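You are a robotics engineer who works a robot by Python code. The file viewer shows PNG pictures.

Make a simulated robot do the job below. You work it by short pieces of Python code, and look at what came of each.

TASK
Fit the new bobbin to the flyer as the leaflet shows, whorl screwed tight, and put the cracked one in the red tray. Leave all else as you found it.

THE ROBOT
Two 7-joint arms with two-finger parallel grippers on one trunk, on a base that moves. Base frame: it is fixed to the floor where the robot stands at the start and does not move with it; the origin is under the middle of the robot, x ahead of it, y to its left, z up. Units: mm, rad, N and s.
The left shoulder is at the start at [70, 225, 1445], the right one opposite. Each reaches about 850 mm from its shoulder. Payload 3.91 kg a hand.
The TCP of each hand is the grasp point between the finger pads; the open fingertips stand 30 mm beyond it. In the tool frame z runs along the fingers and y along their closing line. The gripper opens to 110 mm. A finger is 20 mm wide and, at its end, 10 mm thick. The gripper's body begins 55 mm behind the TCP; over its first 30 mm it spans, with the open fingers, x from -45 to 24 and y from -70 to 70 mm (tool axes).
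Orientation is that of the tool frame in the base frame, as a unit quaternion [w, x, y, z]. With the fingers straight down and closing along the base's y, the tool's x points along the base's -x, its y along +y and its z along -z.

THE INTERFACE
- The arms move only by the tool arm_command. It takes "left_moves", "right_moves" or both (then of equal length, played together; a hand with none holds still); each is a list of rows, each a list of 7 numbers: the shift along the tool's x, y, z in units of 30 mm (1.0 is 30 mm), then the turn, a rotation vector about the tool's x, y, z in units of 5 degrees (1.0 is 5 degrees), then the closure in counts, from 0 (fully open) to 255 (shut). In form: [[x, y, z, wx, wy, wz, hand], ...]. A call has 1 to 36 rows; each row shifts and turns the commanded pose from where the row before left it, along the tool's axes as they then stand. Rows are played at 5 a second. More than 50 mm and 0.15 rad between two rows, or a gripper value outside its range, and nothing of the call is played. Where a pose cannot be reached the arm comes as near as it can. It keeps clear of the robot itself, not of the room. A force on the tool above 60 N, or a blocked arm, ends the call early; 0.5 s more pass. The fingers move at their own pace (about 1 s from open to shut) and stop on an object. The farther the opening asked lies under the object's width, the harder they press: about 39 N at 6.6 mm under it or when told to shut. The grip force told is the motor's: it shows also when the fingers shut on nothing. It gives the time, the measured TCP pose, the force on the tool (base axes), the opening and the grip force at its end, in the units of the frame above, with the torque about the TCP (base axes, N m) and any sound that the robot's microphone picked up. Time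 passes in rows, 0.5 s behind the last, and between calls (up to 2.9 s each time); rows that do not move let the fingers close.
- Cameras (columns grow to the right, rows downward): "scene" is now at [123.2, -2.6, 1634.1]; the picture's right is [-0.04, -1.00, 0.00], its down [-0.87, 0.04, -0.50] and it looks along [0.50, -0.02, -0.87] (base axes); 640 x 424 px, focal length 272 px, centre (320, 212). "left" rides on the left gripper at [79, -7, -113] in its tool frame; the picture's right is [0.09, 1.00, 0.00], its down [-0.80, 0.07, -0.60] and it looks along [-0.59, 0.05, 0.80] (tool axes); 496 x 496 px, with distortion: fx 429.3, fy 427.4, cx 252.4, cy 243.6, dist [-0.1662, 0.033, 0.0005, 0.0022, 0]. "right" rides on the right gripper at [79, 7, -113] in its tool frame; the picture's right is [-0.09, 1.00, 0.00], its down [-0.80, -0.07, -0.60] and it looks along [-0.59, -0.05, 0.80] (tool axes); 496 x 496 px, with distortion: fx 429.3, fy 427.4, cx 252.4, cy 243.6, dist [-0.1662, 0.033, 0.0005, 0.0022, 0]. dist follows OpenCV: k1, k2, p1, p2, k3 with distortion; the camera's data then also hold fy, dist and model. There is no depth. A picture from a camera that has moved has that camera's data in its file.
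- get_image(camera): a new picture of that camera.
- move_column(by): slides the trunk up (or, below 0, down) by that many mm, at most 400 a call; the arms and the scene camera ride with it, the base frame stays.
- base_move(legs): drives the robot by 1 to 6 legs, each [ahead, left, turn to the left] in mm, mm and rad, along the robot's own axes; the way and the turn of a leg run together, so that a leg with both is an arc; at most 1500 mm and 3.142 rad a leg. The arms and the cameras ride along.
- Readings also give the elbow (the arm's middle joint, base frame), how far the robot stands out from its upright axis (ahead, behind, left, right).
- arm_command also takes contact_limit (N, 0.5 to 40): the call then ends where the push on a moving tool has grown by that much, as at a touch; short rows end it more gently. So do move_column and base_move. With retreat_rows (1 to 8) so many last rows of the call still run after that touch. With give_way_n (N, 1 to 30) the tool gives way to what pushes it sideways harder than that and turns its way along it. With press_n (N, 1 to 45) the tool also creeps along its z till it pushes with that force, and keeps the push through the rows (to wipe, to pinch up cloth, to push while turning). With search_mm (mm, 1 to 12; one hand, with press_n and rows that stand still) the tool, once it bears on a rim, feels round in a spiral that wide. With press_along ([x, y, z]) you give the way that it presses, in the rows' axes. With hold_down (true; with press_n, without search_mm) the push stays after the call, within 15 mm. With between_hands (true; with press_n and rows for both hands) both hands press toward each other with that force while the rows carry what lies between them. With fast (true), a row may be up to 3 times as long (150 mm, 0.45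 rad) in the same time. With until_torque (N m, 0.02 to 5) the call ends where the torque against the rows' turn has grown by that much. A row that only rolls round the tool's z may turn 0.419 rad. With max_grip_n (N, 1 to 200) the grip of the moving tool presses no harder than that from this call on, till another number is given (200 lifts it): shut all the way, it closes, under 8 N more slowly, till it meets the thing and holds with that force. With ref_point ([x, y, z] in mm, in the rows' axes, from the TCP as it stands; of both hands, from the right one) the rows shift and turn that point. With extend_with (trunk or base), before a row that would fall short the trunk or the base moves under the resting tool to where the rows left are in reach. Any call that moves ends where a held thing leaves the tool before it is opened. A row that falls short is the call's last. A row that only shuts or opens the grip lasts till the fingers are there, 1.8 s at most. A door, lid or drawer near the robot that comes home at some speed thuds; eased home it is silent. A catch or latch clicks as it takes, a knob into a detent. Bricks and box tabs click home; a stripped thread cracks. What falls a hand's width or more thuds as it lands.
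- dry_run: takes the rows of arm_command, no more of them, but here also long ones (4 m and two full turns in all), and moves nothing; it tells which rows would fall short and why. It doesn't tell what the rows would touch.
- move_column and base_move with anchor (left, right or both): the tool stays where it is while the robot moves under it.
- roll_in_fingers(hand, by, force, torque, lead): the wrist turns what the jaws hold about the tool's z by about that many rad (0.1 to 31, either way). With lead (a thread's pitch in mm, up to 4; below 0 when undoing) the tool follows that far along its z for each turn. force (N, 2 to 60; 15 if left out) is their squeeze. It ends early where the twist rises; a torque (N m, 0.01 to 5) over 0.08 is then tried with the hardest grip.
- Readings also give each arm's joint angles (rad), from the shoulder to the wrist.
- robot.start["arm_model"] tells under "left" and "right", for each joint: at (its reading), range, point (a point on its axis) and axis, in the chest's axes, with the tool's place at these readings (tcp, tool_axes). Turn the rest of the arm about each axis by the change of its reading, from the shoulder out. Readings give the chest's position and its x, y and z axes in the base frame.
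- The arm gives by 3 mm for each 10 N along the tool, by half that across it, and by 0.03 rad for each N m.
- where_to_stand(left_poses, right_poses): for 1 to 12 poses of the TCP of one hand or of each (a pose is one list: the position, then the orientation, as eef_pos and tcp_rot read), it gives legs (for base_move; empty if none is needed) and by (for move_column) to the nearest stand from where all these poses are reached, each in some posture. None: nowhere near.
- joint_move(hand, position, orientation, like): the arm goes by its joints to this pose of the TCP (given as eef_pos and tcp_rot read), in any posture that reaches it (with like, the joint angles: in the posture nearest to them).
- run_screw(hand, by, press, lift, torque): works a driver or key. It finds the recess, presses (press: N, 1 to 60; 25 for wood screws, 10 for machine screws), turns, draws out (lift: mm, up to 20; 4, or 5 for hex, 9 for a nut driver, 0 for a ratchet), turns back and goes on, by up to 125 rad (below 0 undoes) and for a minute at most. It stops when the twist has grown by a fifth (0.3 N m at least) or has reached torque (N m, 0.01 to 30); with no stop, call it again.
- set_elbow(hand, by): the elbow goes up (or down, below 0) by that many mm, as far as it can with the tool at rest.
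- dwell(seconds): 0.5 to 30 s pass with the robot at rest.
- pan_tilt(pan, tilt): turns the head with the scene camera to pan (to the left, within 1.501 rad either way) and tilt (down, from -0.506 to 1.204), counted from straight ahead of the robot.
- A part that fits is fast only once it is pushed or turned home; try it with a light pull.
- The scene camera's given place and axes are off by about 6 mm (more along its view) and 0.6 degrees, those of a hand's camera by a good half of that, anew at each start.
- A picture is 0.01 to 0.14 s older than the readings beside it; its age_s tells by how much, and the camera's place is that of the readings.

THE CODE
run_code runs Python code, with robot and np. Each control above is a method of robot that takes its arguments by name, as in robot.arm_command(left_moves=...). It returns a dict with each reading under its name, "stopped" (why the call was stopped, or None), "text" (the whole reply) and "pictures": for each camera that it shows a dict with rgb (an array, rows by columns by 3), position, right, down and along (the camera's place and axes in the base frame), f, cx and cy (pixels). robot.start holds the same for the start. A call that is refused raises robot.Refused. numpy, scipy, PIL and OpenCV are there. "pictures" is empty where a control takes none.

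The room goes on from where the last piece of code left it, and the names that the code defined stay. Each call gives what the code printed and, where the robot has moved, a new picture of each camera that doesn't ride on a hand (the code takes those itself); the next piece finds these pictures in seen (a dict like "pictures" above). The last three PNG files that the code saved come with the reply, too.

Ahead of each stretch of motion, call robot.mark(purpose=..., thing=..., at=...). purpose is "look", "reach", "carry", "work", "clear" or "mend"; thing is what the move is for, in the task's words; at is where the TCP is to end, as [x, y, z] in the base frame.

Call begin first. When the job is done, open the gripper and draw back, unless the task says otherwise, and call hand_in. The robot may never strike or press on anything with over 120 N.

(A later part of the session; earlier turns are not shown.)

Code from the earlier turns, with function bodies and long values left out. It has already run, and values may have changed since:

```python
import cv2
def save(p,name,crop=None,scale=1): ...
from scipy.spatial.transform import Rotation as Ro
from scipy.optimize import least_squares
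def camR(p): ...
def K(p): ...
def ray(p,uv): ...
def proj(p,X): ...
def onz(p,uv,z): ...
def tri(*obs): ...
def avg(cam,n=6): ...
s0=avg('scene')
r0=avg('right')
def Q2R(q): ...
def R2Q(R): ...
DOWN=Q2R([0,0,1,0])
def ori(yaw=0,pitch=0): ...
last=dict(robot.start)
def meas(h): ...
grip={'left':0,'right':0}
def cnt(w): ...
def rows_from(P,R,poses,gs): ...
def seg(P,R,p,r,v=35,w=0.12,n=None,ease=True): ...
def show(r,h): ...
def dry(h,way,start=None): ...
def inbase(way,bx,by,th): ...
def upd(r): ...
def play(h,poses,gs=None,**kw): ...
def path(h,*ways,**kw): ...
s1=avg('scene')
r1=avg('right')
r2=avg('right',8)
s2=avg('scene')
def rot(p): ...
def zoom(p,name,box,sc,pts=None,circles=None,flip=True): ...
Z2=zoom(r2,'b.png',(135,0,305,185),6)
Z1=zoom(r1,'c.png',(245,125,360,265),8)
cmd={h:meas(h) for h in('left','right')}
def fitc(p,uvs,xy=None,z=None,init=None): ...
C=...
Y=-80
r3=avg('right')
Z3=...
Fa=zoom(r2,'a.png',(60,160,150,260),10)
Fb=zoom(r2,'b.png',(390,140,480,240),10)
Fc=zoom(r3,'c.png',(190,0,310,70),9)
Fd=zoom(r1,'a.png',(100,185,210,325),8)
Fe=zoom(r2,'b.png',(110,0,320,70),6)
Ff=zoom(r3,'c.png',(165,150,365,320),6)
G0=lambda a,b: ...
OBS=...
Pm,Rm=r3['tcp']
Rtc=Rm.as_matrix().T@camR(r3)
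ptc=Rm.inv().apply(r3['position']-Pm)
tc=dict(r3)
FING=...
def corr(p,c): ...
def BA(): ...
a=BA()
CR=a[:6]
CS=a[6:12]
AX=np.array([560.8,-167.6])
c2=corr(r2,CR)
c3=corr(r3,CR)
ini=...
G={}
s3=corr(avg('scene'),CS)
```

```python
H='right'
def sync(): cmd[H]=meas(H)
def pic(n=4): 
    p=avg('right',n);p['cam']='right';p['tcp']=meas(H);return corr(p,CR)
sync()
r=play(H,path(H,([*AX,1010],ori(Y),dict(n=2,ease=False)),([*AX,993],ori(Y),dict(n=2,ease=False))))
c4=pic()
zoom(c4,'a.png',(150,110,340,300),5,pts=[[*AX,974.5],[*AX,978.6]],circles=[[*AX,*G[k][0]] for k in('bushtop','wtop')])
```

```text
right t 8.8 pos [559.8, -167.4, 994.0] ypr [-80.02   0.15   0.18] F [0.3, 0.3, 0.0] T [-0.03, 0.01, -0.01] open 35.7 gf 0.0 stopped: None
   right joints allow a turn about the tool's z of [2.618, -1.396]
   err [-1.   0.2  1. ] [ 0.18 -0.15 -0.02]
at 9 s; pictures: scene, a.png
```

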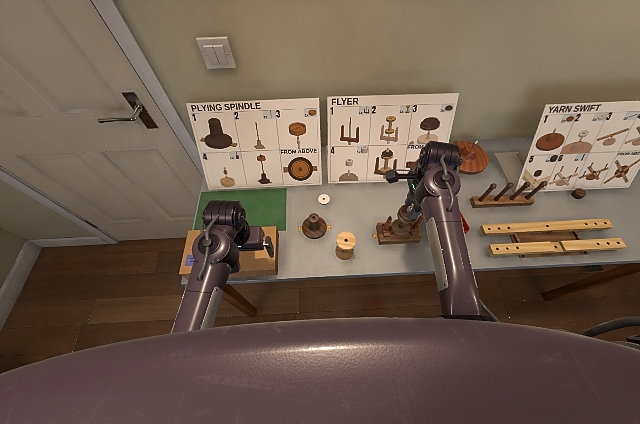

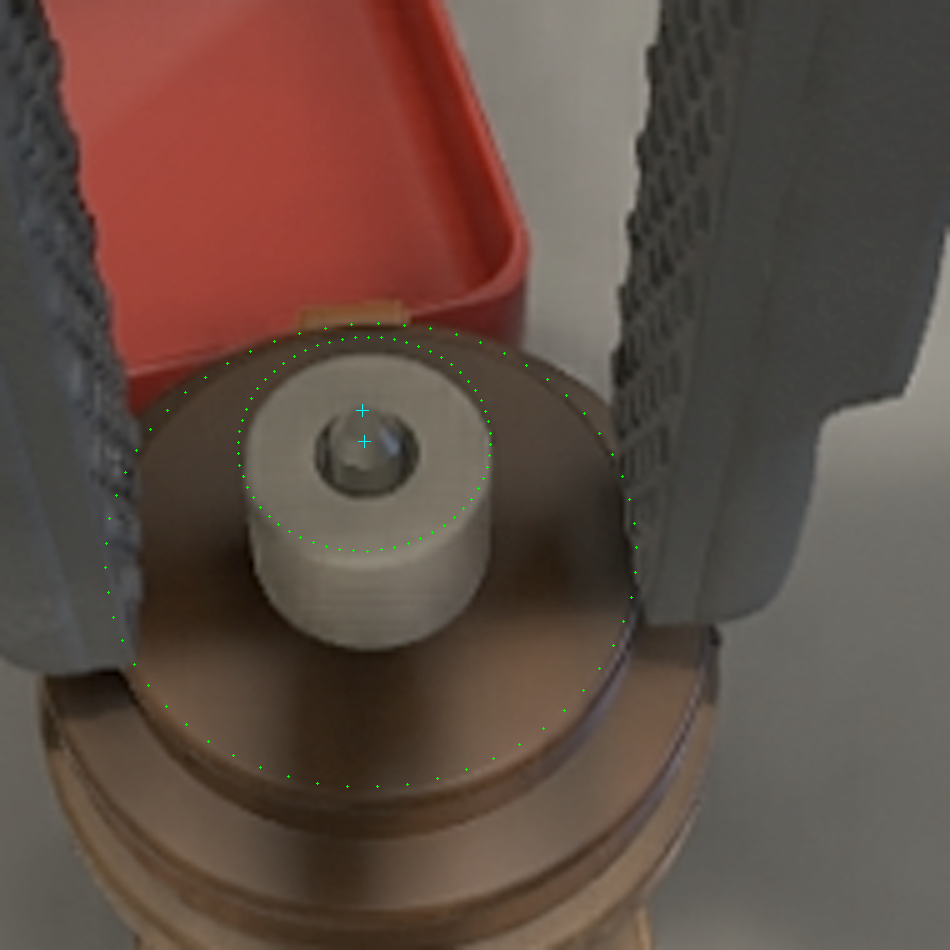

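```python
r4=avg('right',2);r4['cam']='right'
T=[(r0,[355.4,-121.1,1039.5],[0.0,-0.001,1.0,0.001]),(r1,[390.7,-39.6,1039.6],[-0.001,-0.088,0.996,0.0]),(r2,[452.7,-127.5,1071.0],[0.276,0.042,0.96,-0.011]),(r3,r3['tcp'][0],R2Q(r3['tcp'][1])),(r4,last['right_eef_pos'],last['right_tcp_rot'])]
pp=[];RR=[]
for p,P,q in T:
    R=Q2R(q);pp.append(R.inv().apply(p['position']-P));RR.append(R.as_matrix().T@camR(p));print(pp[-1],np.degrees(Ro.from_matrix(RR[-1]@RR[0].T).as_rotvec()))
ptc=np.mean(pp,0);Rtc=Ro.from_matrix(RR).mean().as_matrix();print(ptc)
tc.update(position=ptc,right=Rtc[:,0],down=Rtc[:,1],along=Rtc[:,2])
def tcp_from_cam(p):
    R=Ro.from_matrix(camR(p)@Rtc.T);return p['position']-R.apply(ptc),R
for p,P,q in T:
    Pc,Rc=tcp_from_cam(p);print(Pc,(Rc*DOWN.inv()).as_euler('ZYX',degrees=True))
Z4=lambda a,b:(340-(a+.5)/5-.5,300-(b+.5)/5-.5)
OBS['bush'].append((r4,Z4(366,453)))
a=BA();CR=a[:6];CS=a[6:12]
```

```text
[  77.58    7.78 -114.78] [0. 0. 0.]
[  77.52    7.49 -114.84] [-0.13 -0.    0.  ]
[  76.04    7.15 -112.89] [-0.17 -0.15 -0.03]
[  77.58    7.32 -113.63] [-0.21 -0.16 -0.06]
[  78.61    6.51 -113.58] [-0.34 -0.05 -0.27]
[  77.47    7.25 -113.95]
[ 355.13 -121.   1040.26] [ 0.05  0.07 -0.05]
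[ 390.49  -39.58 1040.41] [10.02  0.18 -0.03]
[ 454.52 -127.81 1071.04] [ -5.1  -32.15   0.17]
[ 565.64 -163.12 1027.99] [-80.03  -0.3   -0.22]
[ 559.46 -166.28  993.59] [-79.83   0.17   0.34]
[-4.67 -3.37 -0.67  0.07  0.16 -0.09] [0.41 0.67 0.6  0.15 0.12 0.07] [ 0.93  0.89  1.66 -0.06  0.1   0.53] [ 9.63 29.25  1.28]
[-1.87 -1.35 -0.27  0.23  0.55 -0.29  0.19  0.18  0.33 -0.13  0.19  1.07
 -0.73 -1.49  2.56 -1.83  0.    0.35  0.26 -0.1  -0.37 -0.49 -0.19 -0.05
  0.33 -0.04 -0.34 -0.46  0.13  1.39  0.06 -0.13  0.28  0.88  0.3   0.9
  0.18 -0.07  0.35 -1.05 -0.26 -0.54  0.47  0.36 -0.42  0.02 -0.02 -0.01
  0.01  0.   -0.   -0.    0.   -0.05  0.14  0.07 -0.13  0.18  0.62  0.15
  0.03 -0.32 -0.44  0.29 -0.3  -0.19  0.27 -0.12  0.36  0.16 -0.31  0.74
 -0.55 -0.16 -0.69  0.43  1.09 -0.23 -0.    0.25  2.42  0.46 -0.29  0.
  0.35 -0.1  -0.98 -0.29  0.08  0.27 -0.32 -0.17 -0.5  -0.7  -0.34 -0.5
  0.27 -0.36  0.28  0.36 -0.11  0.68 -0.28]
lugLno [ 531.37 -118.78  841.33] [0.41 0.46 1.32]
lugLni [ 534.29 -137.89  842.14] [0.42 0.43 1.34]
lugLfo [ 540.38 -117.09  842.22] [0.42 0.49 1.35]
lugLfi [ 543.31 -136.24  842.96] [0.43 0.44 1.23]
lugRni [ 553.86 -208.12  833.01] [ 8.77  3.37 10.86]
lugRno [ 557.91 -228.31  832.18] [7.63 3.46 9.35]
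hNL [ 514.99 -108.81  830.96] [2.46 0.67 3.44]
hNLb [ 516.58 -109.09  800.49] [2.66 0.73 4.  ]
hFL [581.46 -97.43 830.9 ] [3.15 0.59 3.5 ]
hNR [ 540.94 -238.69  827.83] [6.72 3.57 8.96]
tab [547.05 -94.03 804.43] [3.19 0.69 4.23]
bush [ 560.87 -167.47  974.16] [0.22 0.43 0.74]
tip [ 561.04 -167.68  978.46] [0.28 0.38 0.68]
nb [480.37   2.43 888.92] [2.02 0.88 2.8 ]
at 9 s; pictures: none, as the robot has not moved
```

```python
def step(d,n=1,**k):
    P,R=cmd[H];return seg(P,R,P+np.array(d,float),R,n=n,ease=False)
def hold(n): return [cmd[H]]*n
ps=step([0.9,-0.2,-0.5]);ps=ps*5
r=play(H,ps,255,max_grip_n=20)
BUSH_G=meas(H);BUSH_C=cmd[H]
c5=pic(2)
robot.mark(purpose='work',thing='pull the white bush off the spindle',at=[561,-168,1022])
r=play(H,step([0,0,8],2),contact_limit=12)
c6=pic(2)
zoom(c5,'a.png',(150,0,340,300),3,circles=[[*AX,*G[k][0]] for k in('wtop',)])
zoom(c6,'b.png',(150,0,340,300),3,circles=[[*AX,*G[k][0]] for k in('wtop',)])
```

```text
right t 10.3 pos [561.4, -167.9, 992.6] ypr [-79.86   0.16   0.01] F [-0.2, -0.1, -0.5] T [0.0, 0.02, 0.01] open 17.6 gf 18.9 stopped: None
   left_mean force [0.08, 0.21, -0.02]
   right_mean force [-0.03, -0.28, -0.05]
   right joints allow a turn about the tool's z of [2.618, -1.396]
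   err [-0.3 -0.1  0.1] [0.16 0.01 0.14]
right t 11.4 pos [561.2, -167.1, 1001.0] ypr [-79.86   0.16   0.01] F [-0.3, 0.3, 0.6] T [0.01, -0.03, 0.03] open 17.1 gf 18.5 stopped: None
   right joints allow a turn about the tool's z of [2.618, -1.222]
   err [-0.5  0.7  0.5] [0.16 0.01 0.14]
at 11 s; pictures: scene, a.png, b.png
```

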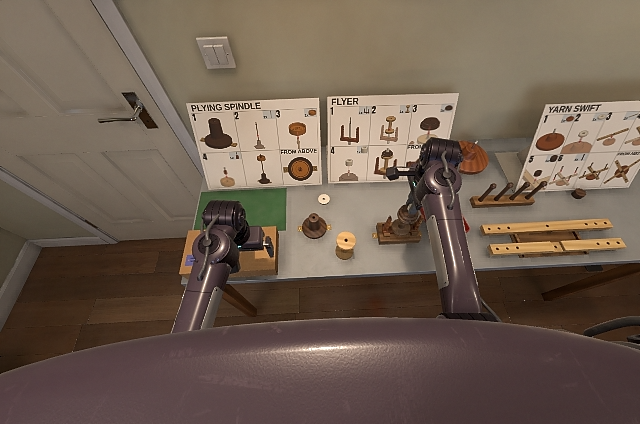

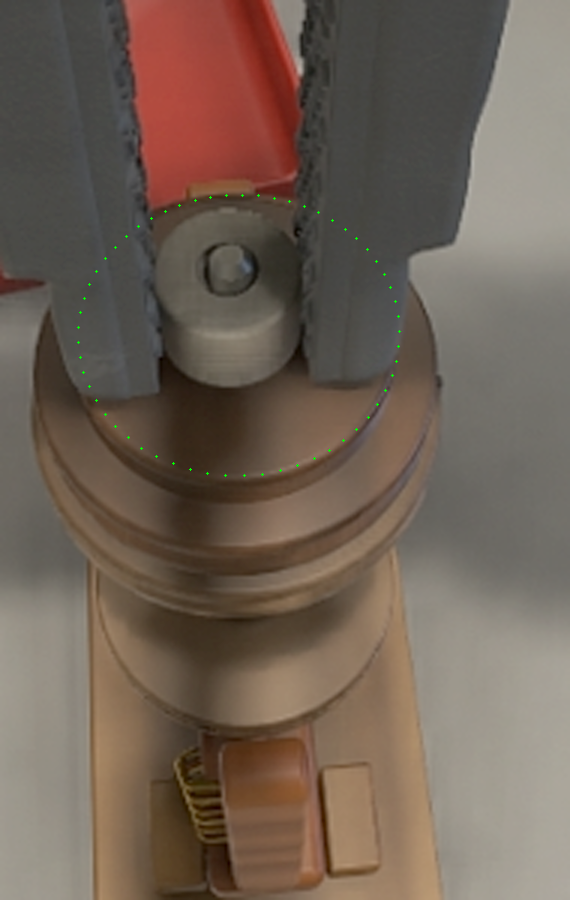

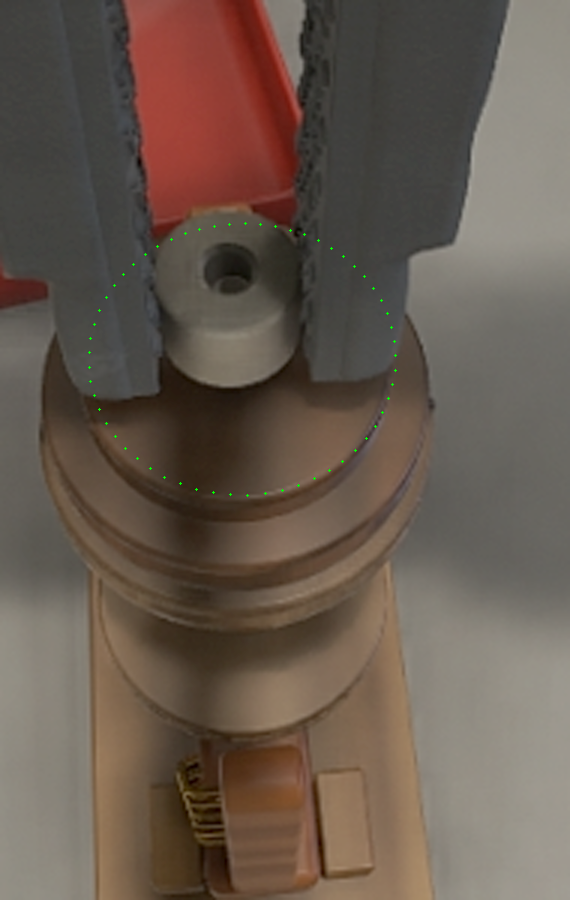

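```python
from scipy.interpolate import PchipInterpolator
def smooth(pts,R1=None,v=38,start=None):
    P,R=start or cmd[H];R1=R1 or R
    pts=np.array([P,*pts],float);s=np.r_[0,np.cumsum(np.linalg.norm(np.diff(pts,axis=0),axis=1))]
    f=PchipInterpolator(s,pts);rv=(R.inv()*R1).as_rotvec()
    n=int(np.ceil(max(1.4*s[-1]/v,1.35*np.linalg.norm(rv)/.14)));t=np.arange(1,n+1)/n;e=0.3*t+0.7*t*t*(3-2*t)
    return [(f(x*s[-1]),R*Ro.from_rotvec(rv*x)) for x in e]
def dr(ps): print(len(ps),robot.dry_run(right_moves=rows_from(*cmd[H],ps,[grip[H]]*len(ps)))['text'])
U=np.array([np.cos(np.radians(10)),np.sin(np.radians(10))]);V=np.array([-U[1],U[0]])
uv=lambda X:np.array([(X[:2]-AX)@U,(X[:2]-AX)@V]); xy=lambda u,v:AX+u*U+v*V
c3=corr(r3,CR);c2=corr(r2,CR);s3=corr(avg('scene'),CS)
W3=lambda a,b:(496-a/2-.5,346-b/2-.5); W2=lambda a,b:(496-a/2.5-.5,346-b/2.5-.5)
TR=[]
for q3,q2 in (((470,72),(1045,760)),((181,128),(1238,630)),((203,318),(978,474))):
    X,e=tri((c3,W3(*q3)),(c2,W2(*q2)));print(X,e,uv(X));TR.append(X)
X=onz(c3,W3(528,250),824);print(X,uv(X))
for q in ((705,160),(830,660)): X=onz(c3,W3(*q),801);print('edge',X,uv(X))
for q in ((482,228),(489,250)): X=onz(s3,q,825);print('slat',X,uv(X))
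BP=xy(-80,-108);WP=xy(-78,-180);print(BP,WP)
ps=smooth([[*cmd[H][0][:2],1022],[*xy(-30,-25),1030],[*xy(-76,-100),970],[*BP,900],[*BP,843]]);dr(ps)
```

```text
[ 567.53 -310.22  862.45] [40.6, 40.6] [ -18.14 -141.63]
[ 969.14 -755.55  403.69] [37.5, 37.5] [ 300.04 -649.92]
[ 666.34 -267.8   867.3 ] [41.1, 41.1] [  86.54 -117.  ]
[ 554.34 -293.5   824.  ] [ -28.22 -122.86]
edge [ 465.77 -373.15  801.  ] [-129.28 -185.93]
edge [ 428.88 -132.81  801.  ] [-123.87   57.17]
slat [ 606.   -444.16  825.  ] [  -3.51 -280.21]
slat [ 529.   -453.02  825.  ] [ -80.88 -275.56]
[ 500.77 -287.85] [ 515.24 -358.41]
11 every row is in reach
at 11 s; pictures: scene
```

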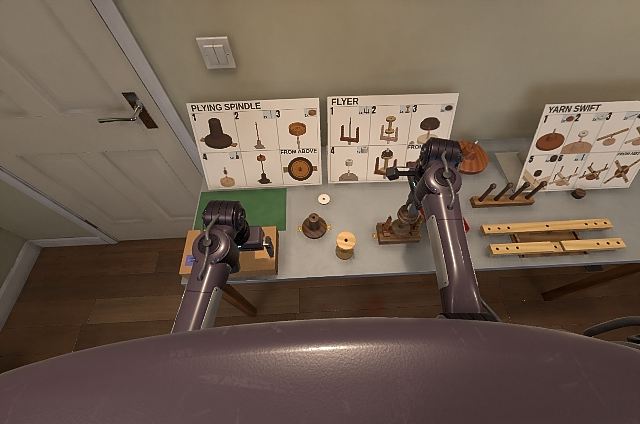

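```python
TR=[]
for q3,q2 in (((528,250),(1045,760)),((470,72),(1238,630)),((181,128),(978,474)),((203,318),(806,545))):
    X,e=tri((c3,W3(*q3)),(c2,W2(*q2)));print(X,e,uv(X));TR.append(X)
print(np.mean(TR,0))
BP=xy(-75,-105);WP=xy(-72,-185)
robot.mark(purpose='carry',thing='white bush to the table',at=[*BP,834])
ps=smooth([[*cmd[H][0][:2],1020],[*xy(-8,-7),1029],[*xy(-40,-40),1025],[*xy(-72,-98),970],[*BP,900],[*BP,843]],v=34)
for p,_ in ps: print(uv(p),round(p[2]))
r=play(H,ps)
c7=pic(2);save(rot(c7),'a.png',(0,150,496,496),2)
```

```text
[ 554.31 -287.48  831.85] [0.6, 0.6] [ -27.21 -116.94]
[ 590.1  -393.54  832.36] [0.2, 0.2] [ -10.38 -227.6 ]
[ 730.06 -348.06  827.2 ] [0.1, 0.1] [ 135.36 -207.11]
[ 684.58 -241.6   836.59] [2.1, 2.1] [109.05 -94.37]
[ 639.76 -317.67  832.  ]
[ 0.85 -0.35] 1012
[-2.42 -2.7 ] 1026
[-18.23 -16.12] 1029
[-36.47 -35.31] 1026
[-50.71 -57.08] 1018
[-63.82 -81.26] 998
[-71.61 -97.12] 973
[ -73.68 -101.88] 947
[ -74.8  -104.53] 917
[ -75. -105.] 891
[ -75. -105.] 870
[ -75. -105.] 853
[ -75. -105.] 843
right t 14.5 pos [505.3, -282.9, 842.5] ypr [-79.86   0.16   0.01] F [-0.3, 0.7, -0.7] T [-0.02, -0.02, 0.01] open 17.1 gf 18.7 stopped: None
   right joints allow a turn about the tool's z of [1.92, -6.283]
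   err [ 0.13  1.13 -0.5 ] [0.16 0.01 0.14]
at 15 s; pictures: scene, a.png
```

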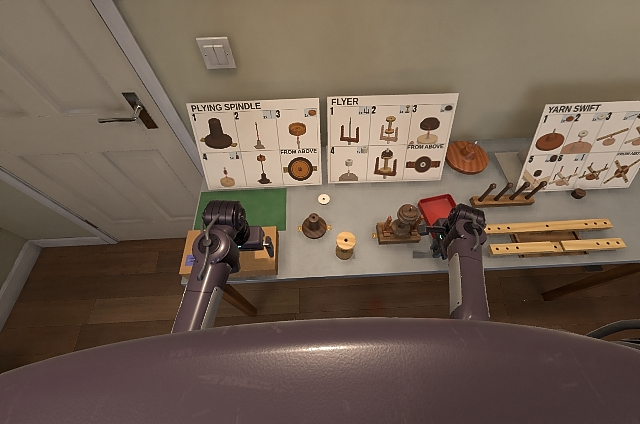

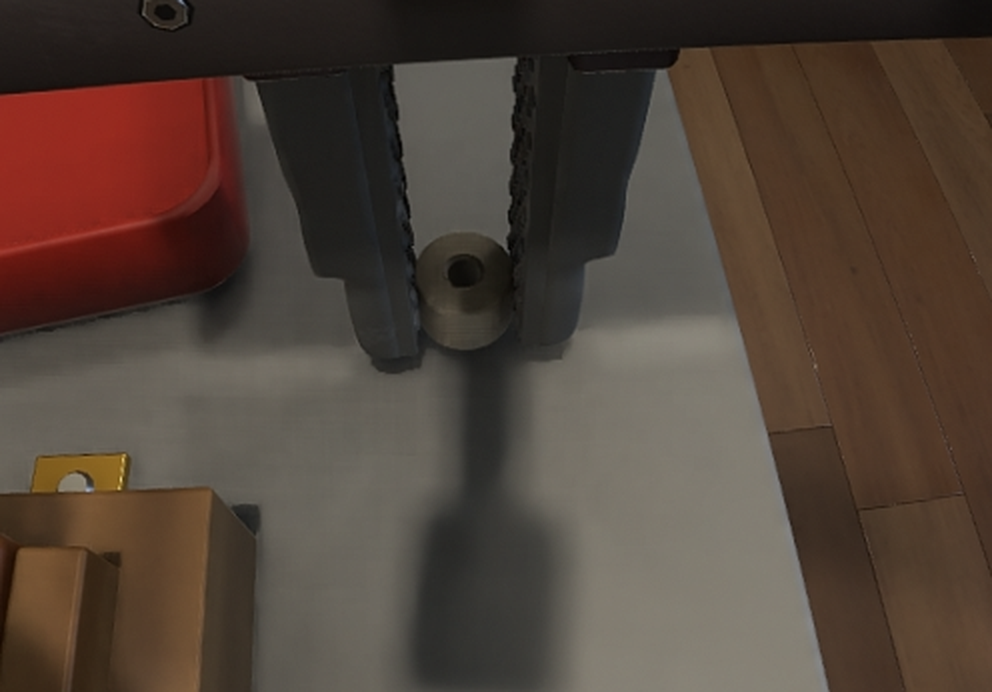

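```python
r=play(H,step([0,0,-15],9),contact_limit=2.5)
print(r['text'][-400:])
c8=pic(2);zoom(c8,'a.png',(150,100,340,300),4)
```

```text
right t 16.6 pos [504.8, -283.4, 832.4] ypr [-79.86   0.16   0.01] F [-0.4, 0.1, -0.2] T [-0.01, -0.01, -0.01] open 17.1 gf 18.9 stopped: stopped in row 8 (right hand): the force on the tool changed by as much as was asked; the commanded pose now lies on the row's line, as far along as the tool got
   right joints allow a turn about the tool's z of [1.92, -6.283]
   stopped in row 8 (right hand) the force on the tool changed by as much as was asked; the commanded pose now lies on the row's line, as far along as the tool got
   err [-0.37  0.63  4.4 ] [0.16 0.01 0.14]
bot x, y, heading: [16.0, 17.1, 0.18]
stands out: [482.0, 265.0, 282.0, 432.0]
chest position: [23.4, 16.1, 1445.2]
chest axes: [[0.9847, 0.1744, -0.0029], [-0.1744, 0.9847, 0.0006], [0.0029, -0.0001, 1.0]]
head pan, tilt: [-0.042, 1.047]
stopped in row 8 (right hand): the force on the tool changed by as much as was asked; the commanded pose now lies on the row's line, as far along as the tool got
at 17 s; pictures: scene, a.png
```

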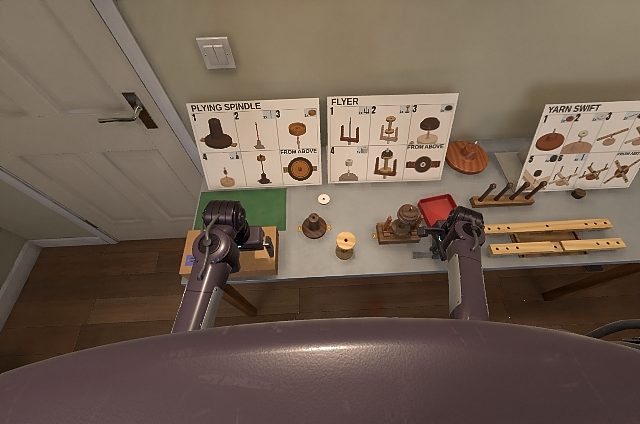

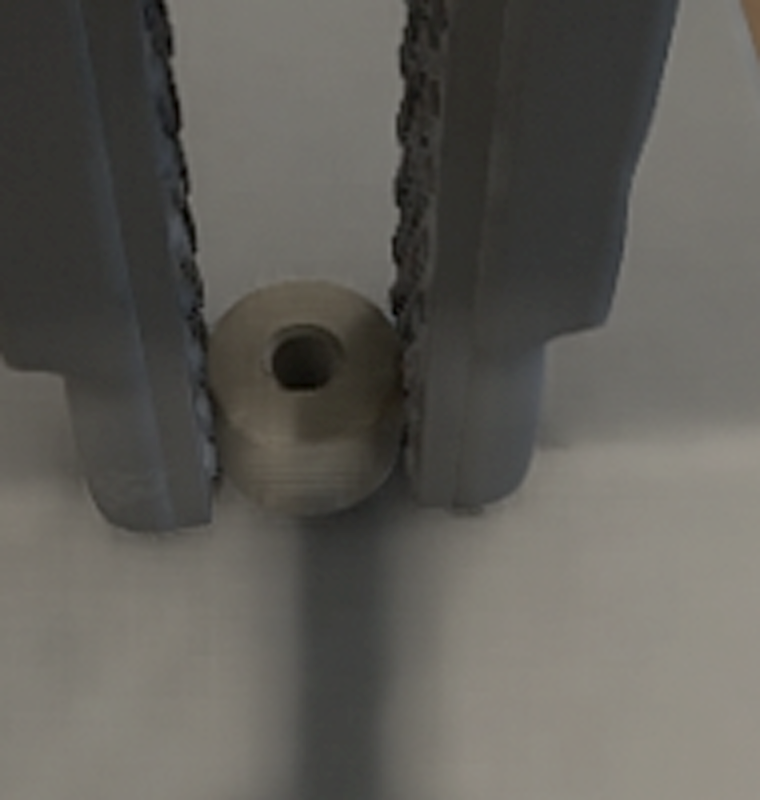

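```python
BUSH_T=meas(H)
cmd[H]=(np.array([*BP,832.4]),ori(Y))
robot.mark(purpose='clear',thing='white bush',at=[*BP,850])
r=play(H,hold(2)+step([0,0,18],2),cnt(32))
c9=pic(2);zoom(c9,'b.png',(150,100,340,300),4)
AX=np.array([560.9,-167.4])
robot.mark(purpose='reach',thing='whorl',at=[*AX,973.5])
ps=smooth([[*BP,900],[*xy(-72,-98),970],[*xy(-40,-40),1022],[*xy(-8,-7),1022],[*AX,1002]],v=36)
gs=[cnt(32)]*2+[cnt(68)]*(len(ps)-2)
r=play(H,ps,gs)
c10=pic(4);Z10=zoom(c10,'a.png',(160,70,340,260),5,pts=[[*AX,978.5]],circles=[[*AX,*G[k][0]] for k in('wtop','wmid','btop')])
```

```text
right t 18.4 pos [505.1, -282.7, 851.2] ypr [-79.86   0.32   0.03] F [0.3, 0.4, -0.2] T [0.01, 0.0, -0.02] open 32.5 gf 0.0 stopped: None
   right joints allow a turn about the tool's z of [1.92, -6.283]
   err [-0.07  1.33  0.8 ] [0.32 0.03 0.14]
right t 20.9 pos [560.4, -167.0, 1002.2] ypr [-79.86   0.25  -0.06] F [0.3, 0.3, 0.4] T [0.04, 0.01, 0.01] open 68.1 gf 0.0 stopped: None
   right joints allow a turn about the tool's z of [2.618, -1.222]
   err [-0.5  0.4  0.2] [0.24 0.1  0.14]
at 21 s; pictures: scene, b.png, a.png
```

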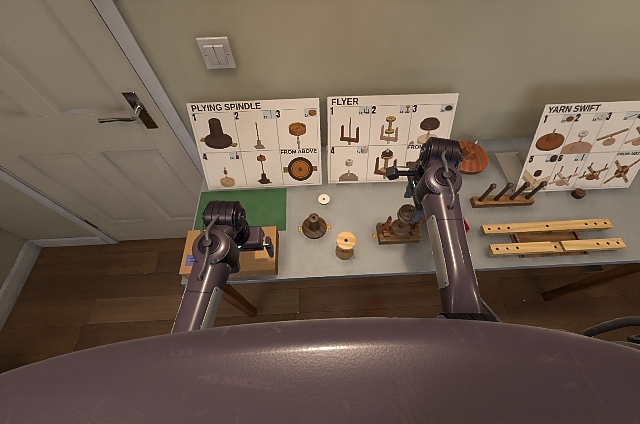

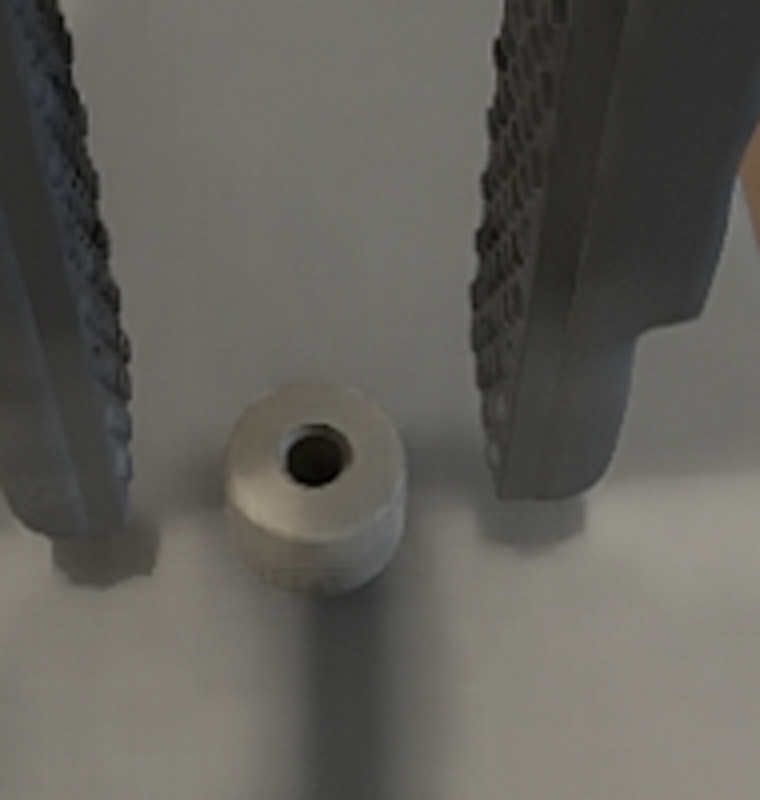

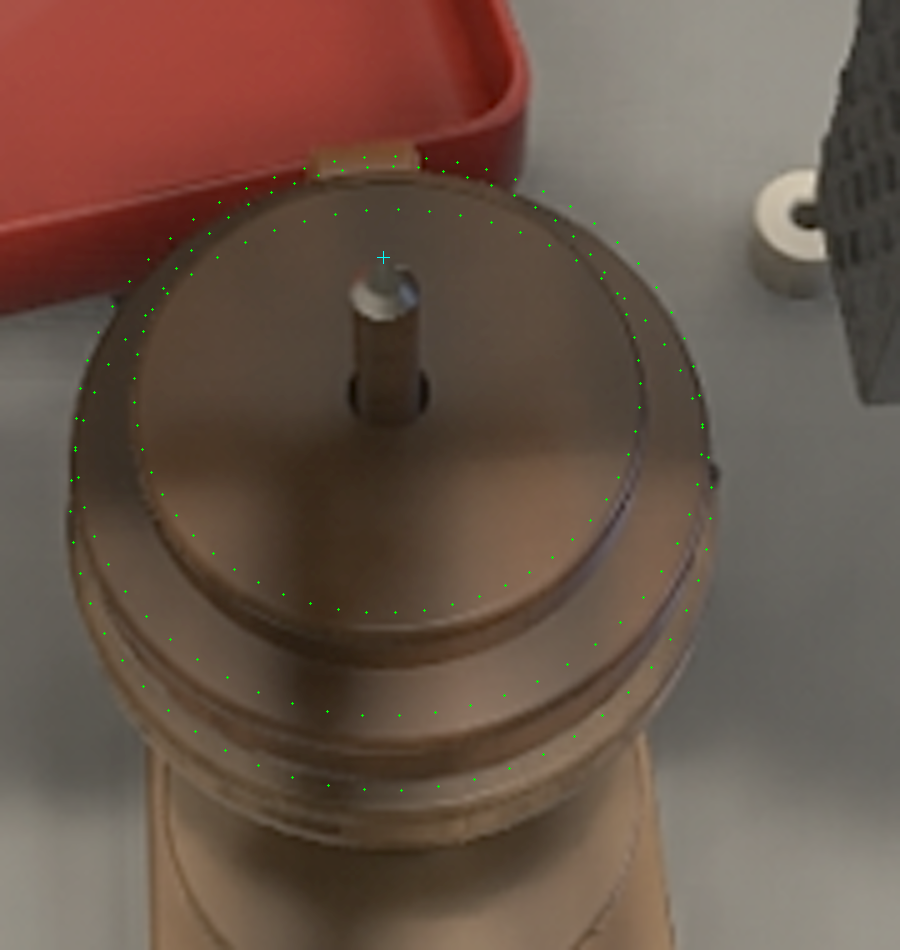

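```python
def ortho(p,c,z,half,res=0.25):
    g=np.arange(-half,half,res);uu,vv=np.meshgrid(g,g)
    X=np.c_[c[0]+uu.ravel(),c[1]+vv.ravel(),np.full(uu.size,z)];m=proj(p,X).astype(np.float32).reshape(*uu.shape,2)
    return cv2.remap(p['rgb'],m[...,0],m[...,1],cv2.INTER_CUBIC)
def edge(im):
    im=cv2.GaussianBlur(np.log(im.astype(np.float32)+10),(0,0),1.5)
    return np.sqrt(np.sqrt((cv2.Sobel(im,cv2.CV_32F,1,0)**2+cv2.Sobel(im,cv2.CV_32F,0,1)**2).sum(2)))
def shift(pa,pb,c,z,half,srch=6,res=.25):
    A=edge(ortho(pa,c,z,half,res));B=edge(ortho(pb,c,z,half+srch,res));m=cv2.matchTemplate(B,A,cv2.TM_CCOEFF_NORMED)
    _,mx,_,l=cv2.minMaxLoc(m);return np.array(l)*res-srch,round(mx,2)
c4=corr(r4,CR)
for n,p in dict(c4=c4,c5=c5,c6=c6,c10=c10).items():
    print(n,'tray',shift(c3,p,TR[0][:2]+[8,-5],830,14),'lug',shift(c3,p,[537,-130],842,9),'arm',shift(c3,p,xy(0,48),918,7),'whorl',shift(c3,p,xy(0,18),956,11))
```

```text
c4 tray (array([0.  , 0.75]), 0.87) lug (array([-0.25,  1.5 ]), 0.95) arm (array([-1.75,  1.25]), 0.54) whorl (array([-0.25,  1.25]), 0.57)
c5 tray (array([1.75, 2.  ]), 0.51) lug (array([-0.5,  1. ]), 0.96) arm (array([-1.25,  1.  ]), 0.64) whorl (array([0.  , 0.75]), 0.66)
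c6 tray (array([0.5 , 1.25]), 0.57) lug (array([0.5, 1.5]), 0.96) arm (array([-0.5 ,  1.25]), 0.68) whorl (array([0.5, 1. ]), 0.7)
c10 tray (array([-0.75,  2.  ]), 0.93) lug (array([-0.75,  2.5 ]), 0.96) arm (array([-1.5 ,  2.25]), 0.68) whorl (array([-0.75,  2.  ]), 0.76)
at 21 s; pictures: none, as the robot has not moved
```

```python
tcc=corr(tc,CR)
def toolpose(p):
    R=Ro.from_matrix(camR(p)@camR(tcc).T);return p['position']-R.apply(tcc['position']),R
def intool(p,X):
    P,R=toolpose(p);return R.inv().apply(np.array(X,float)-P)
from scipy.ndimage import map_coordinates
def circfit(p,circs,c0,srch=3,arcs=None):
    im=cv2.GaussianBlur(np.log(p['rgb'].astype(np.float32)+10),(0,0),0.7)
    t=np.linspace(0,2*np.pi,120,endpoint=False)
    if arcs is not None: t=t[arcs(np.degrees(t))]
    def sc(c):
        s=0
        for z,rad in circs:
            v=[]
            for dr_ in(-.35,.35):
                q=proj(p,np.c_[c[0]+(rad+dr_)*np.cos(t),c[1]+(rad+dr_)*np.sin(t),np.full(len(t),z)])
                v.append(np.array([map_coordinates(im[...,k],[q[:,1],q[:,0]],order=1) for k in range(3)]))
            s+=np.sqrt(np.linalg.norm(v[0]-v[1],axis=0)).mean()
        return s
    c=np.array(c0,float)
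    for h,st in((srch,.4),(.4,.1)):
        g=np.arange(-h,h+1e-6,st);c=max((c+[a,b] for a in g for b in g),key=sc)
    return c,sc(c)
for n,p in dict(c3=c3,c4=c4,c5=c5,c10=c10).items():
    c,s_=circfit(p,[(959.8,20.8),(952.8,26.5)],AX);cb,_=circfit(p,[(861.5,28.6)],AX,arcs=lambda d:(d>20)&(d<180))
    print(n,c,cb,toolpose(p)[0],intool(p,[*c,956]))
X=onz(c10,Z10(385,277),978.5);print(X,intool(c10,X),onz(c10,Z10(389,394),959.8))
```

```text
c3 [ 560.9 -167.8] [ 561.9 -167.4] [ 565.64 -163.12 1027.99] [-3.41 -5.19 72.03]
c4 [ 560.6 -166.7] [ 560.9 -166.4] [ 559.46 -166.28  993.59] [-0.72  0.82 37.59]
c5 [ 561.2 -167. ] [ 560.8 -166.8] [ 561.74 -166.96  992.59] [-0.17 -0.54 36.59]
c10 [ 560.5 -165.9] [ 560.4 -165.6] [ 560.64 -164.44 1002.3 ] [-1.64 -0.32 46.29]
[ 560.55 -165.71  978.5 ] [-1.35 -0.27 23.79] [ 560.57 -165.77  959.8 ]
at 21 s; pictures: none, as the robot has not moved
```

```python
def recam(p):
    P,R=p['tcp'];q=dict(p);M=R.as_matrix()@camR(tcc)
    q.update(position=P+R.apply(tcc['position']),right=M[:,0],down=M[:,1],along=M[:,2]);return q
def pic(n=3):
    p=avg('right',n);p['cam']='right';p['tcp']=meas(H);return recam(p)
AX=np.array([560.8,-168.1])
r=play(H,path(H,([560.9,-168.5,973.5],ori(Y),dict(n=4))))
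c11=pic()
c,s_=circfit(c11,[(959.8,20.8),(952.8,26.5)],AX);print(c,intool(c11,[*c,950]))
Z11=zoom(c11,'a.png',(110,80,380,320),4,pts=[[*c,978.5]],circles=[[*c,959.8,20.8],[*c,952.8,26.5],[*c,940.3,28.6]])
print(last['right_joint angles'])
```

```text
right t 22.2 pos [560.3, -168.0, 972.9] ypr [-79.86   0.32   0.03] F [1.1, 0.2, 0.3] T [0.01, 0.03, 0.02] open 68.1 gf 0.2 stopped: None
   right joints allow a turn about the tool's z of [2.793, -1.92]
   err [-0.6  0.5 -0.6] [0.32 0.03 0.14]
[ 560.1 -167.7] [ 0.2  -0.16 22.9 ]
[0.173, 0.026, 0.072, 1.487, 0.209, -1.658, 1.286]
at 22 s; pictures: scene, a.png
```

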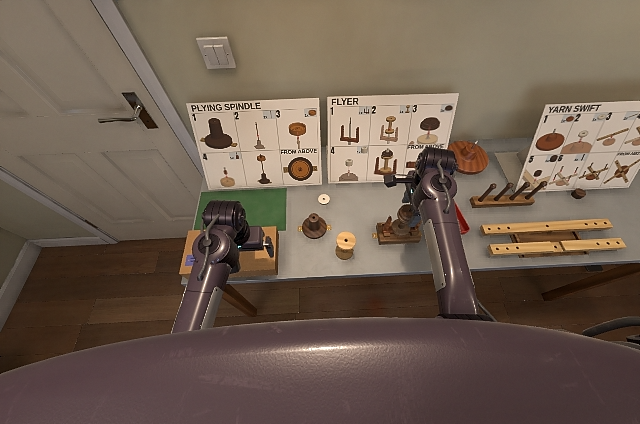

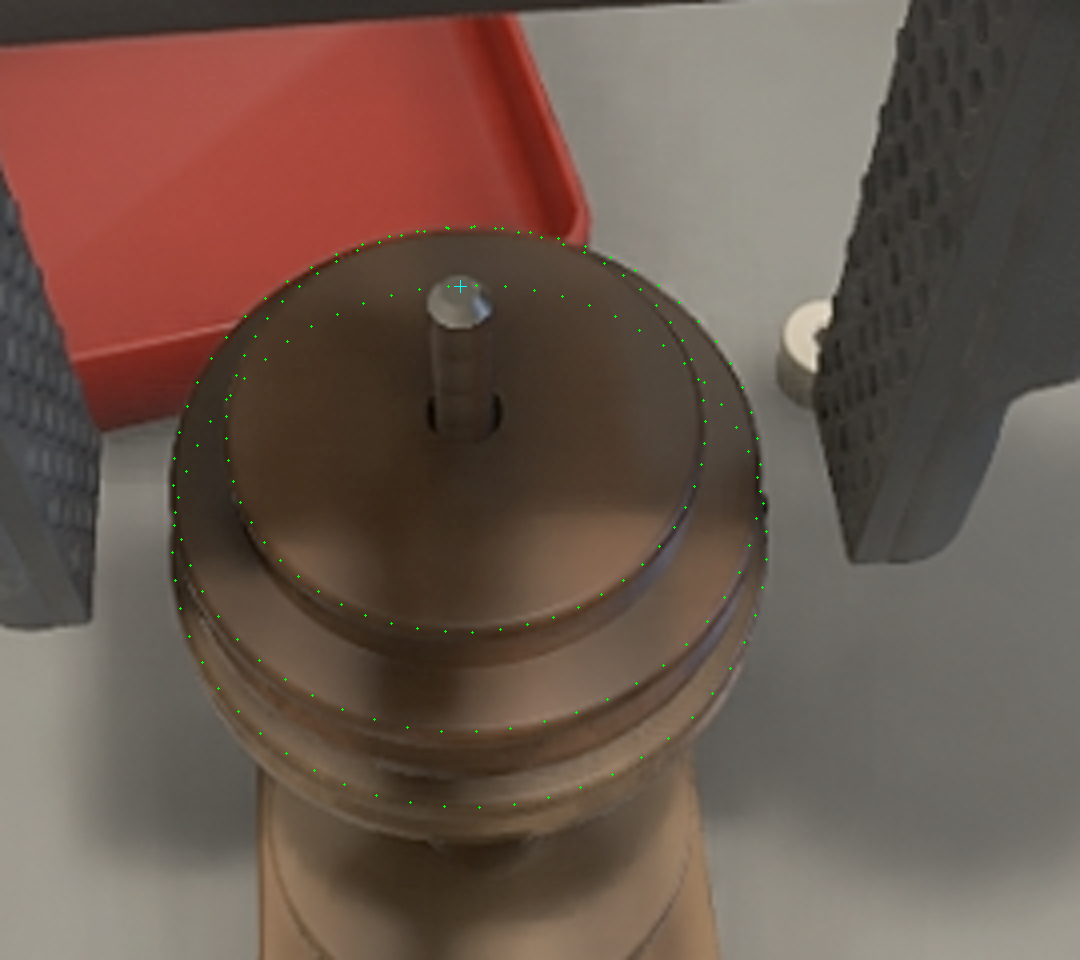

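```python
WH0=cmd[H];WH0m=meas(H)
robot.mark(purpose='work',thing='unscrew the whorl',at=[*AX,980])
r=play(H,hold(5),255,max_grip_n=35)
c12=pic()
def turn(deg,n,dz=0):
    P,R=cmd[H];return [(P+[0,0,dz*i/n],Ro.from_euler('z',deg*i/n,degrees=True)*R) for i in range(1,n+1)]
r=play(H,turn(24,6,0.1),until_torque=0.6)
c13=pic()
zoom(c12,'a.png',(110,0,380,320),3);zoom(c13,'b.png',(110,0,380,320),3)
```

```text
right t 24.2 pos [560.6, -168.4, 973.2] ypr [-79.86   0.34  -0.13] F [1.1, 0.9, 0.0] T [-0.04, -0.03, 0.05] open 52.5 gf 32.9 stopped: None
   left_mean force [-0.15, 0.0, 0.05]
   right_mean force [0.1, 0.42, -0.06]
   right joints allow a turn about the tool's z of [2.793, -1.92]
   err [-0.3  0.1 -0.3] [0.31 0.19 0.14]
right t 25.9 pos [560.4, -168.4, 973.2] ypr [-56.05   0.     0.  ] F [-0.2, -0.1, 0.8] T [-0.06, 0.03, -0.09] open 52.5 gf 32.7 stopped: None
   right joints allow a turn about the tool's z of [3.142, -1.571]
   err [-0.5  0.1 -0.4] [ 0.    0.   -0.05]
at 26 s; pictures: scene, a.png, b.png
```

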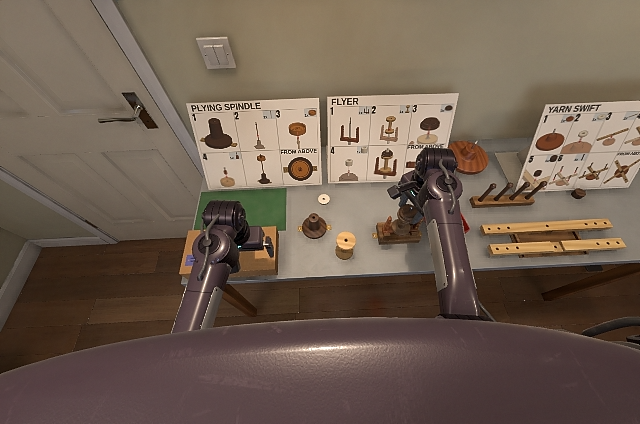

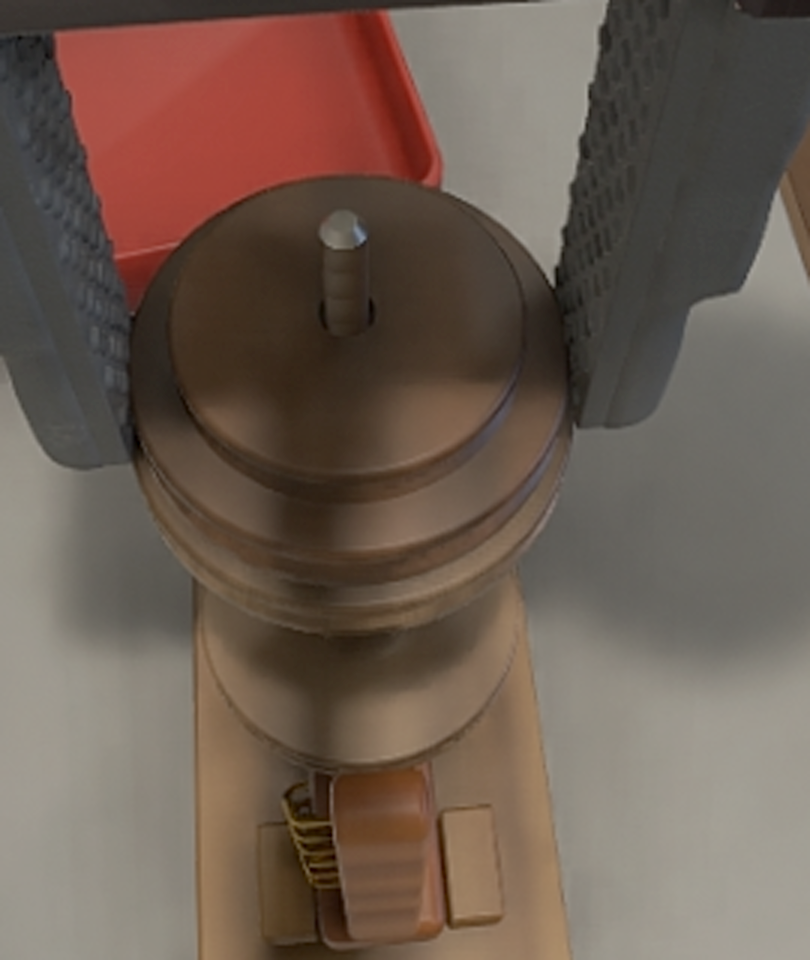

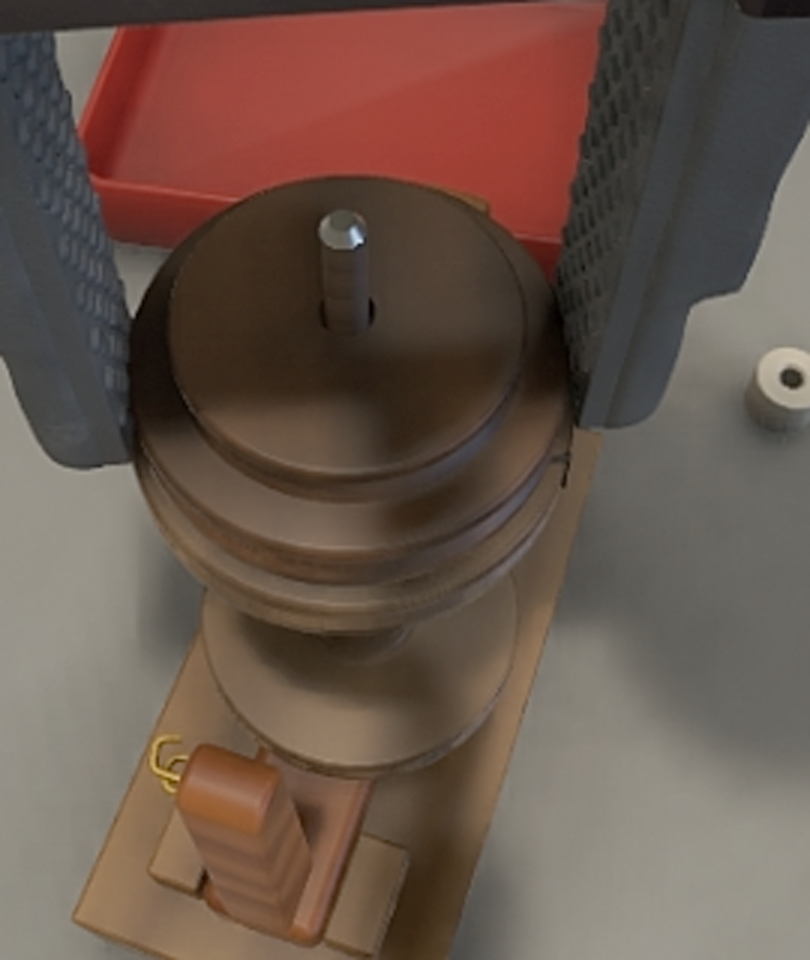

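```python
r=robot.roll_in_fingers(hand='right',by=-6.3,force=20,torque=0.4,lead=-1.25);upd(r);show(r,H);print(r['text'][-500:])
sync()
c14=pic();Z14=zoom(c14,'a.png',(110,0,380,320),3)
```

```text
right t 49.1 pos [559.1, -169.0, 975.0] ypr [-54.41   0.31   0.1 ] F [-0.5, 0.8, -0.4] T [0.02, 0.02, -0.03] open 66.9 gf 0.0 stopped: None
   left_mean force [-0.07, 0.21, -0.12]
   right_mean force [0.18, 0.03, -0.5]
   fingers rolled -6.301
   strokes 3
ht_wrist_torque: [0.02, 0.02, -0.03]
right_opening: 66.9
right_grip_force: 0.0
right_joint angles: [0.168, 0.017, 0.12, 1.496, 0.012, -1.662, 0.99]
right_elbow: [195.6, -186.2, 1151.9]
trunk travel left (down, up): [-940.0, 0.0]
robot x, y, heading: [16.0, 17.1, 0.18]
stands out: [562.0, 265.0, 283.0, 325.0]
chest position: [23.9, 15.8, 1445.5]
chest axes: [[0.9847, 0.1744, -0.003], [-0.1744, 0.9847, 0.0003], [0.003, 0.0002, 1.0]]
head pan, tilt: [-0.042, 1.047]
fingers rolled: -6.301
strokes: 3
at 49 s; pictures: scene, a.png
```

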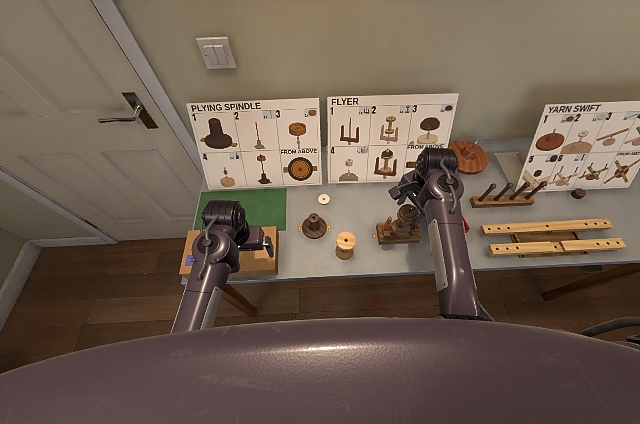

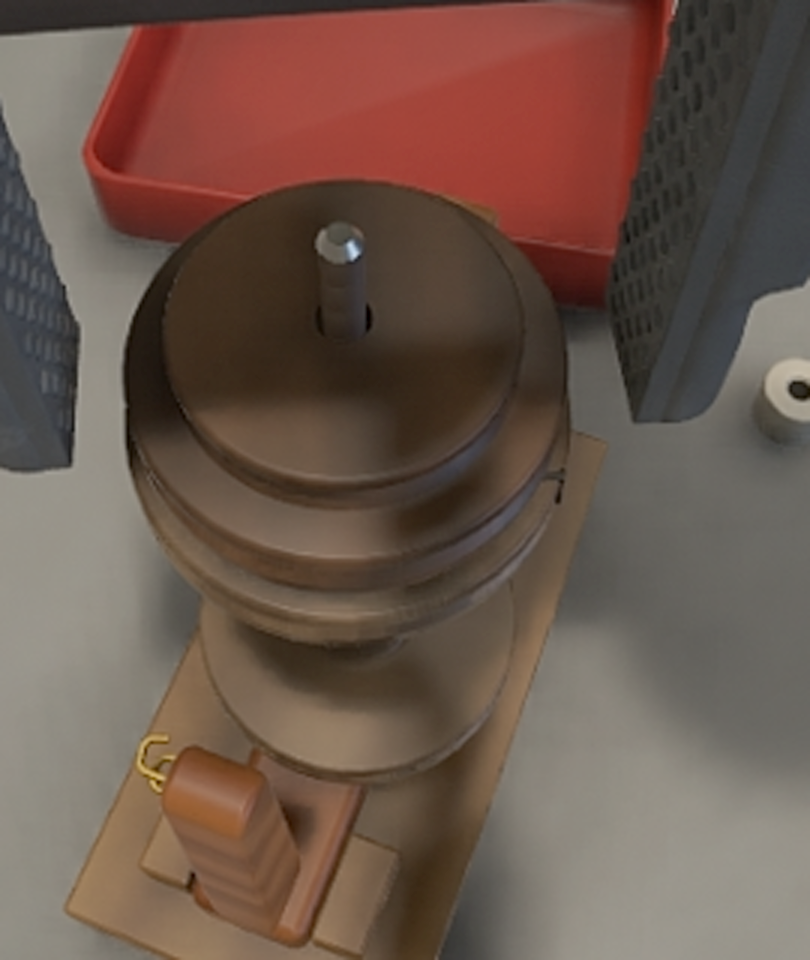

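```python
c,s_=circfit(c14,[(961.3,20.8),(954.3,26.5)],AX);print(c,intool(c14,[*c,950]))
r=robot.roll_in_fingers(hand='right',by=-19,force=20,torque=0.4,lead=-1.5);upd(r);show(r,H);print(r['text'][-300:])
sync()
c15=pic();Z15=zoom(c15,'a.png',(110,0,380,320),3)
```

```text
[ 558.8 -167.6] [ 1.18  0.53 25.01]
right t 113.4 pos [559.7, -168.5, 984.7] ypr [-44.56   0.85  -0.35] F [-0.1, 0.2, -0.2] T [-0.02, -0.06, 0.0] open 53.0 gf 17.7 stopped: it has come off its thread and is still held
   fingers rolled -19.007
   strokes 7
, 17.1, 0.18]
stands out: [562.0, 265.0, 283.0, 328.0]
chest position: [24.0, 15.9, 1445.3]
chest axes: [[0.9847, 0.1744, -0.003], [-0.1744, 0.9847, 0.0003], [0.003, 0.0002, 1.0]]
head pan, tilt: [-0.042, 1.047]
fingers rolled: -19.007
strokes: 7
stopped: it has come off its thread and is still held
at 113 s; pictures: scene, a.png
```

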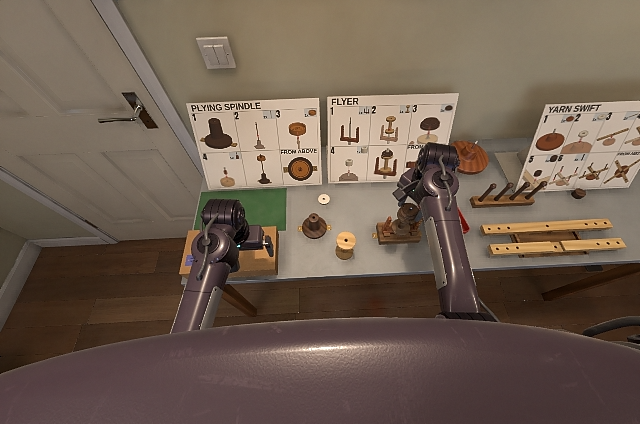

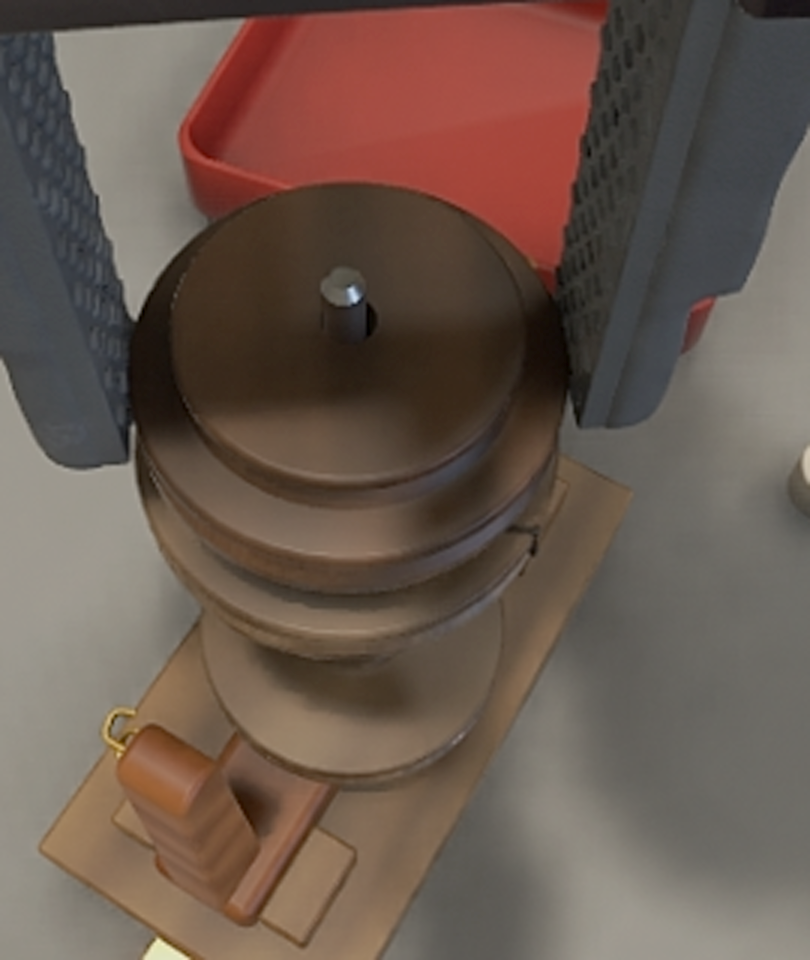

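```python
WH_OFF=meas(H)
robot.mark(purpose='carry',thing='whorl to the table',at=[*WP,832])
r=play(H,step([0,0,36],6),255,contact_limit=6,max_grip_n=25)
c16=pic();zoom(c16,'a.png',(110,0,380,320),3,circles=[[*AX,940.3,28.6],[*AX,861.5,28.6]])
```

```text
right t 115.3 pos [560.9, -167.6, 1019.3] ypr [-44.56   0.91  -0.5 ] F [-0.4, 0.5, -1.0] T [0.0, 0.01, -0.01] open 53.2 gf 22.6 stopped: None
   right joints allow a turn about the tool's z of [3.142, -0.349]
   err [ 1.2  0.9 -1.4] [-0.06  0.15  0.  ]
at 115 s; pictures: scene, a.png
```

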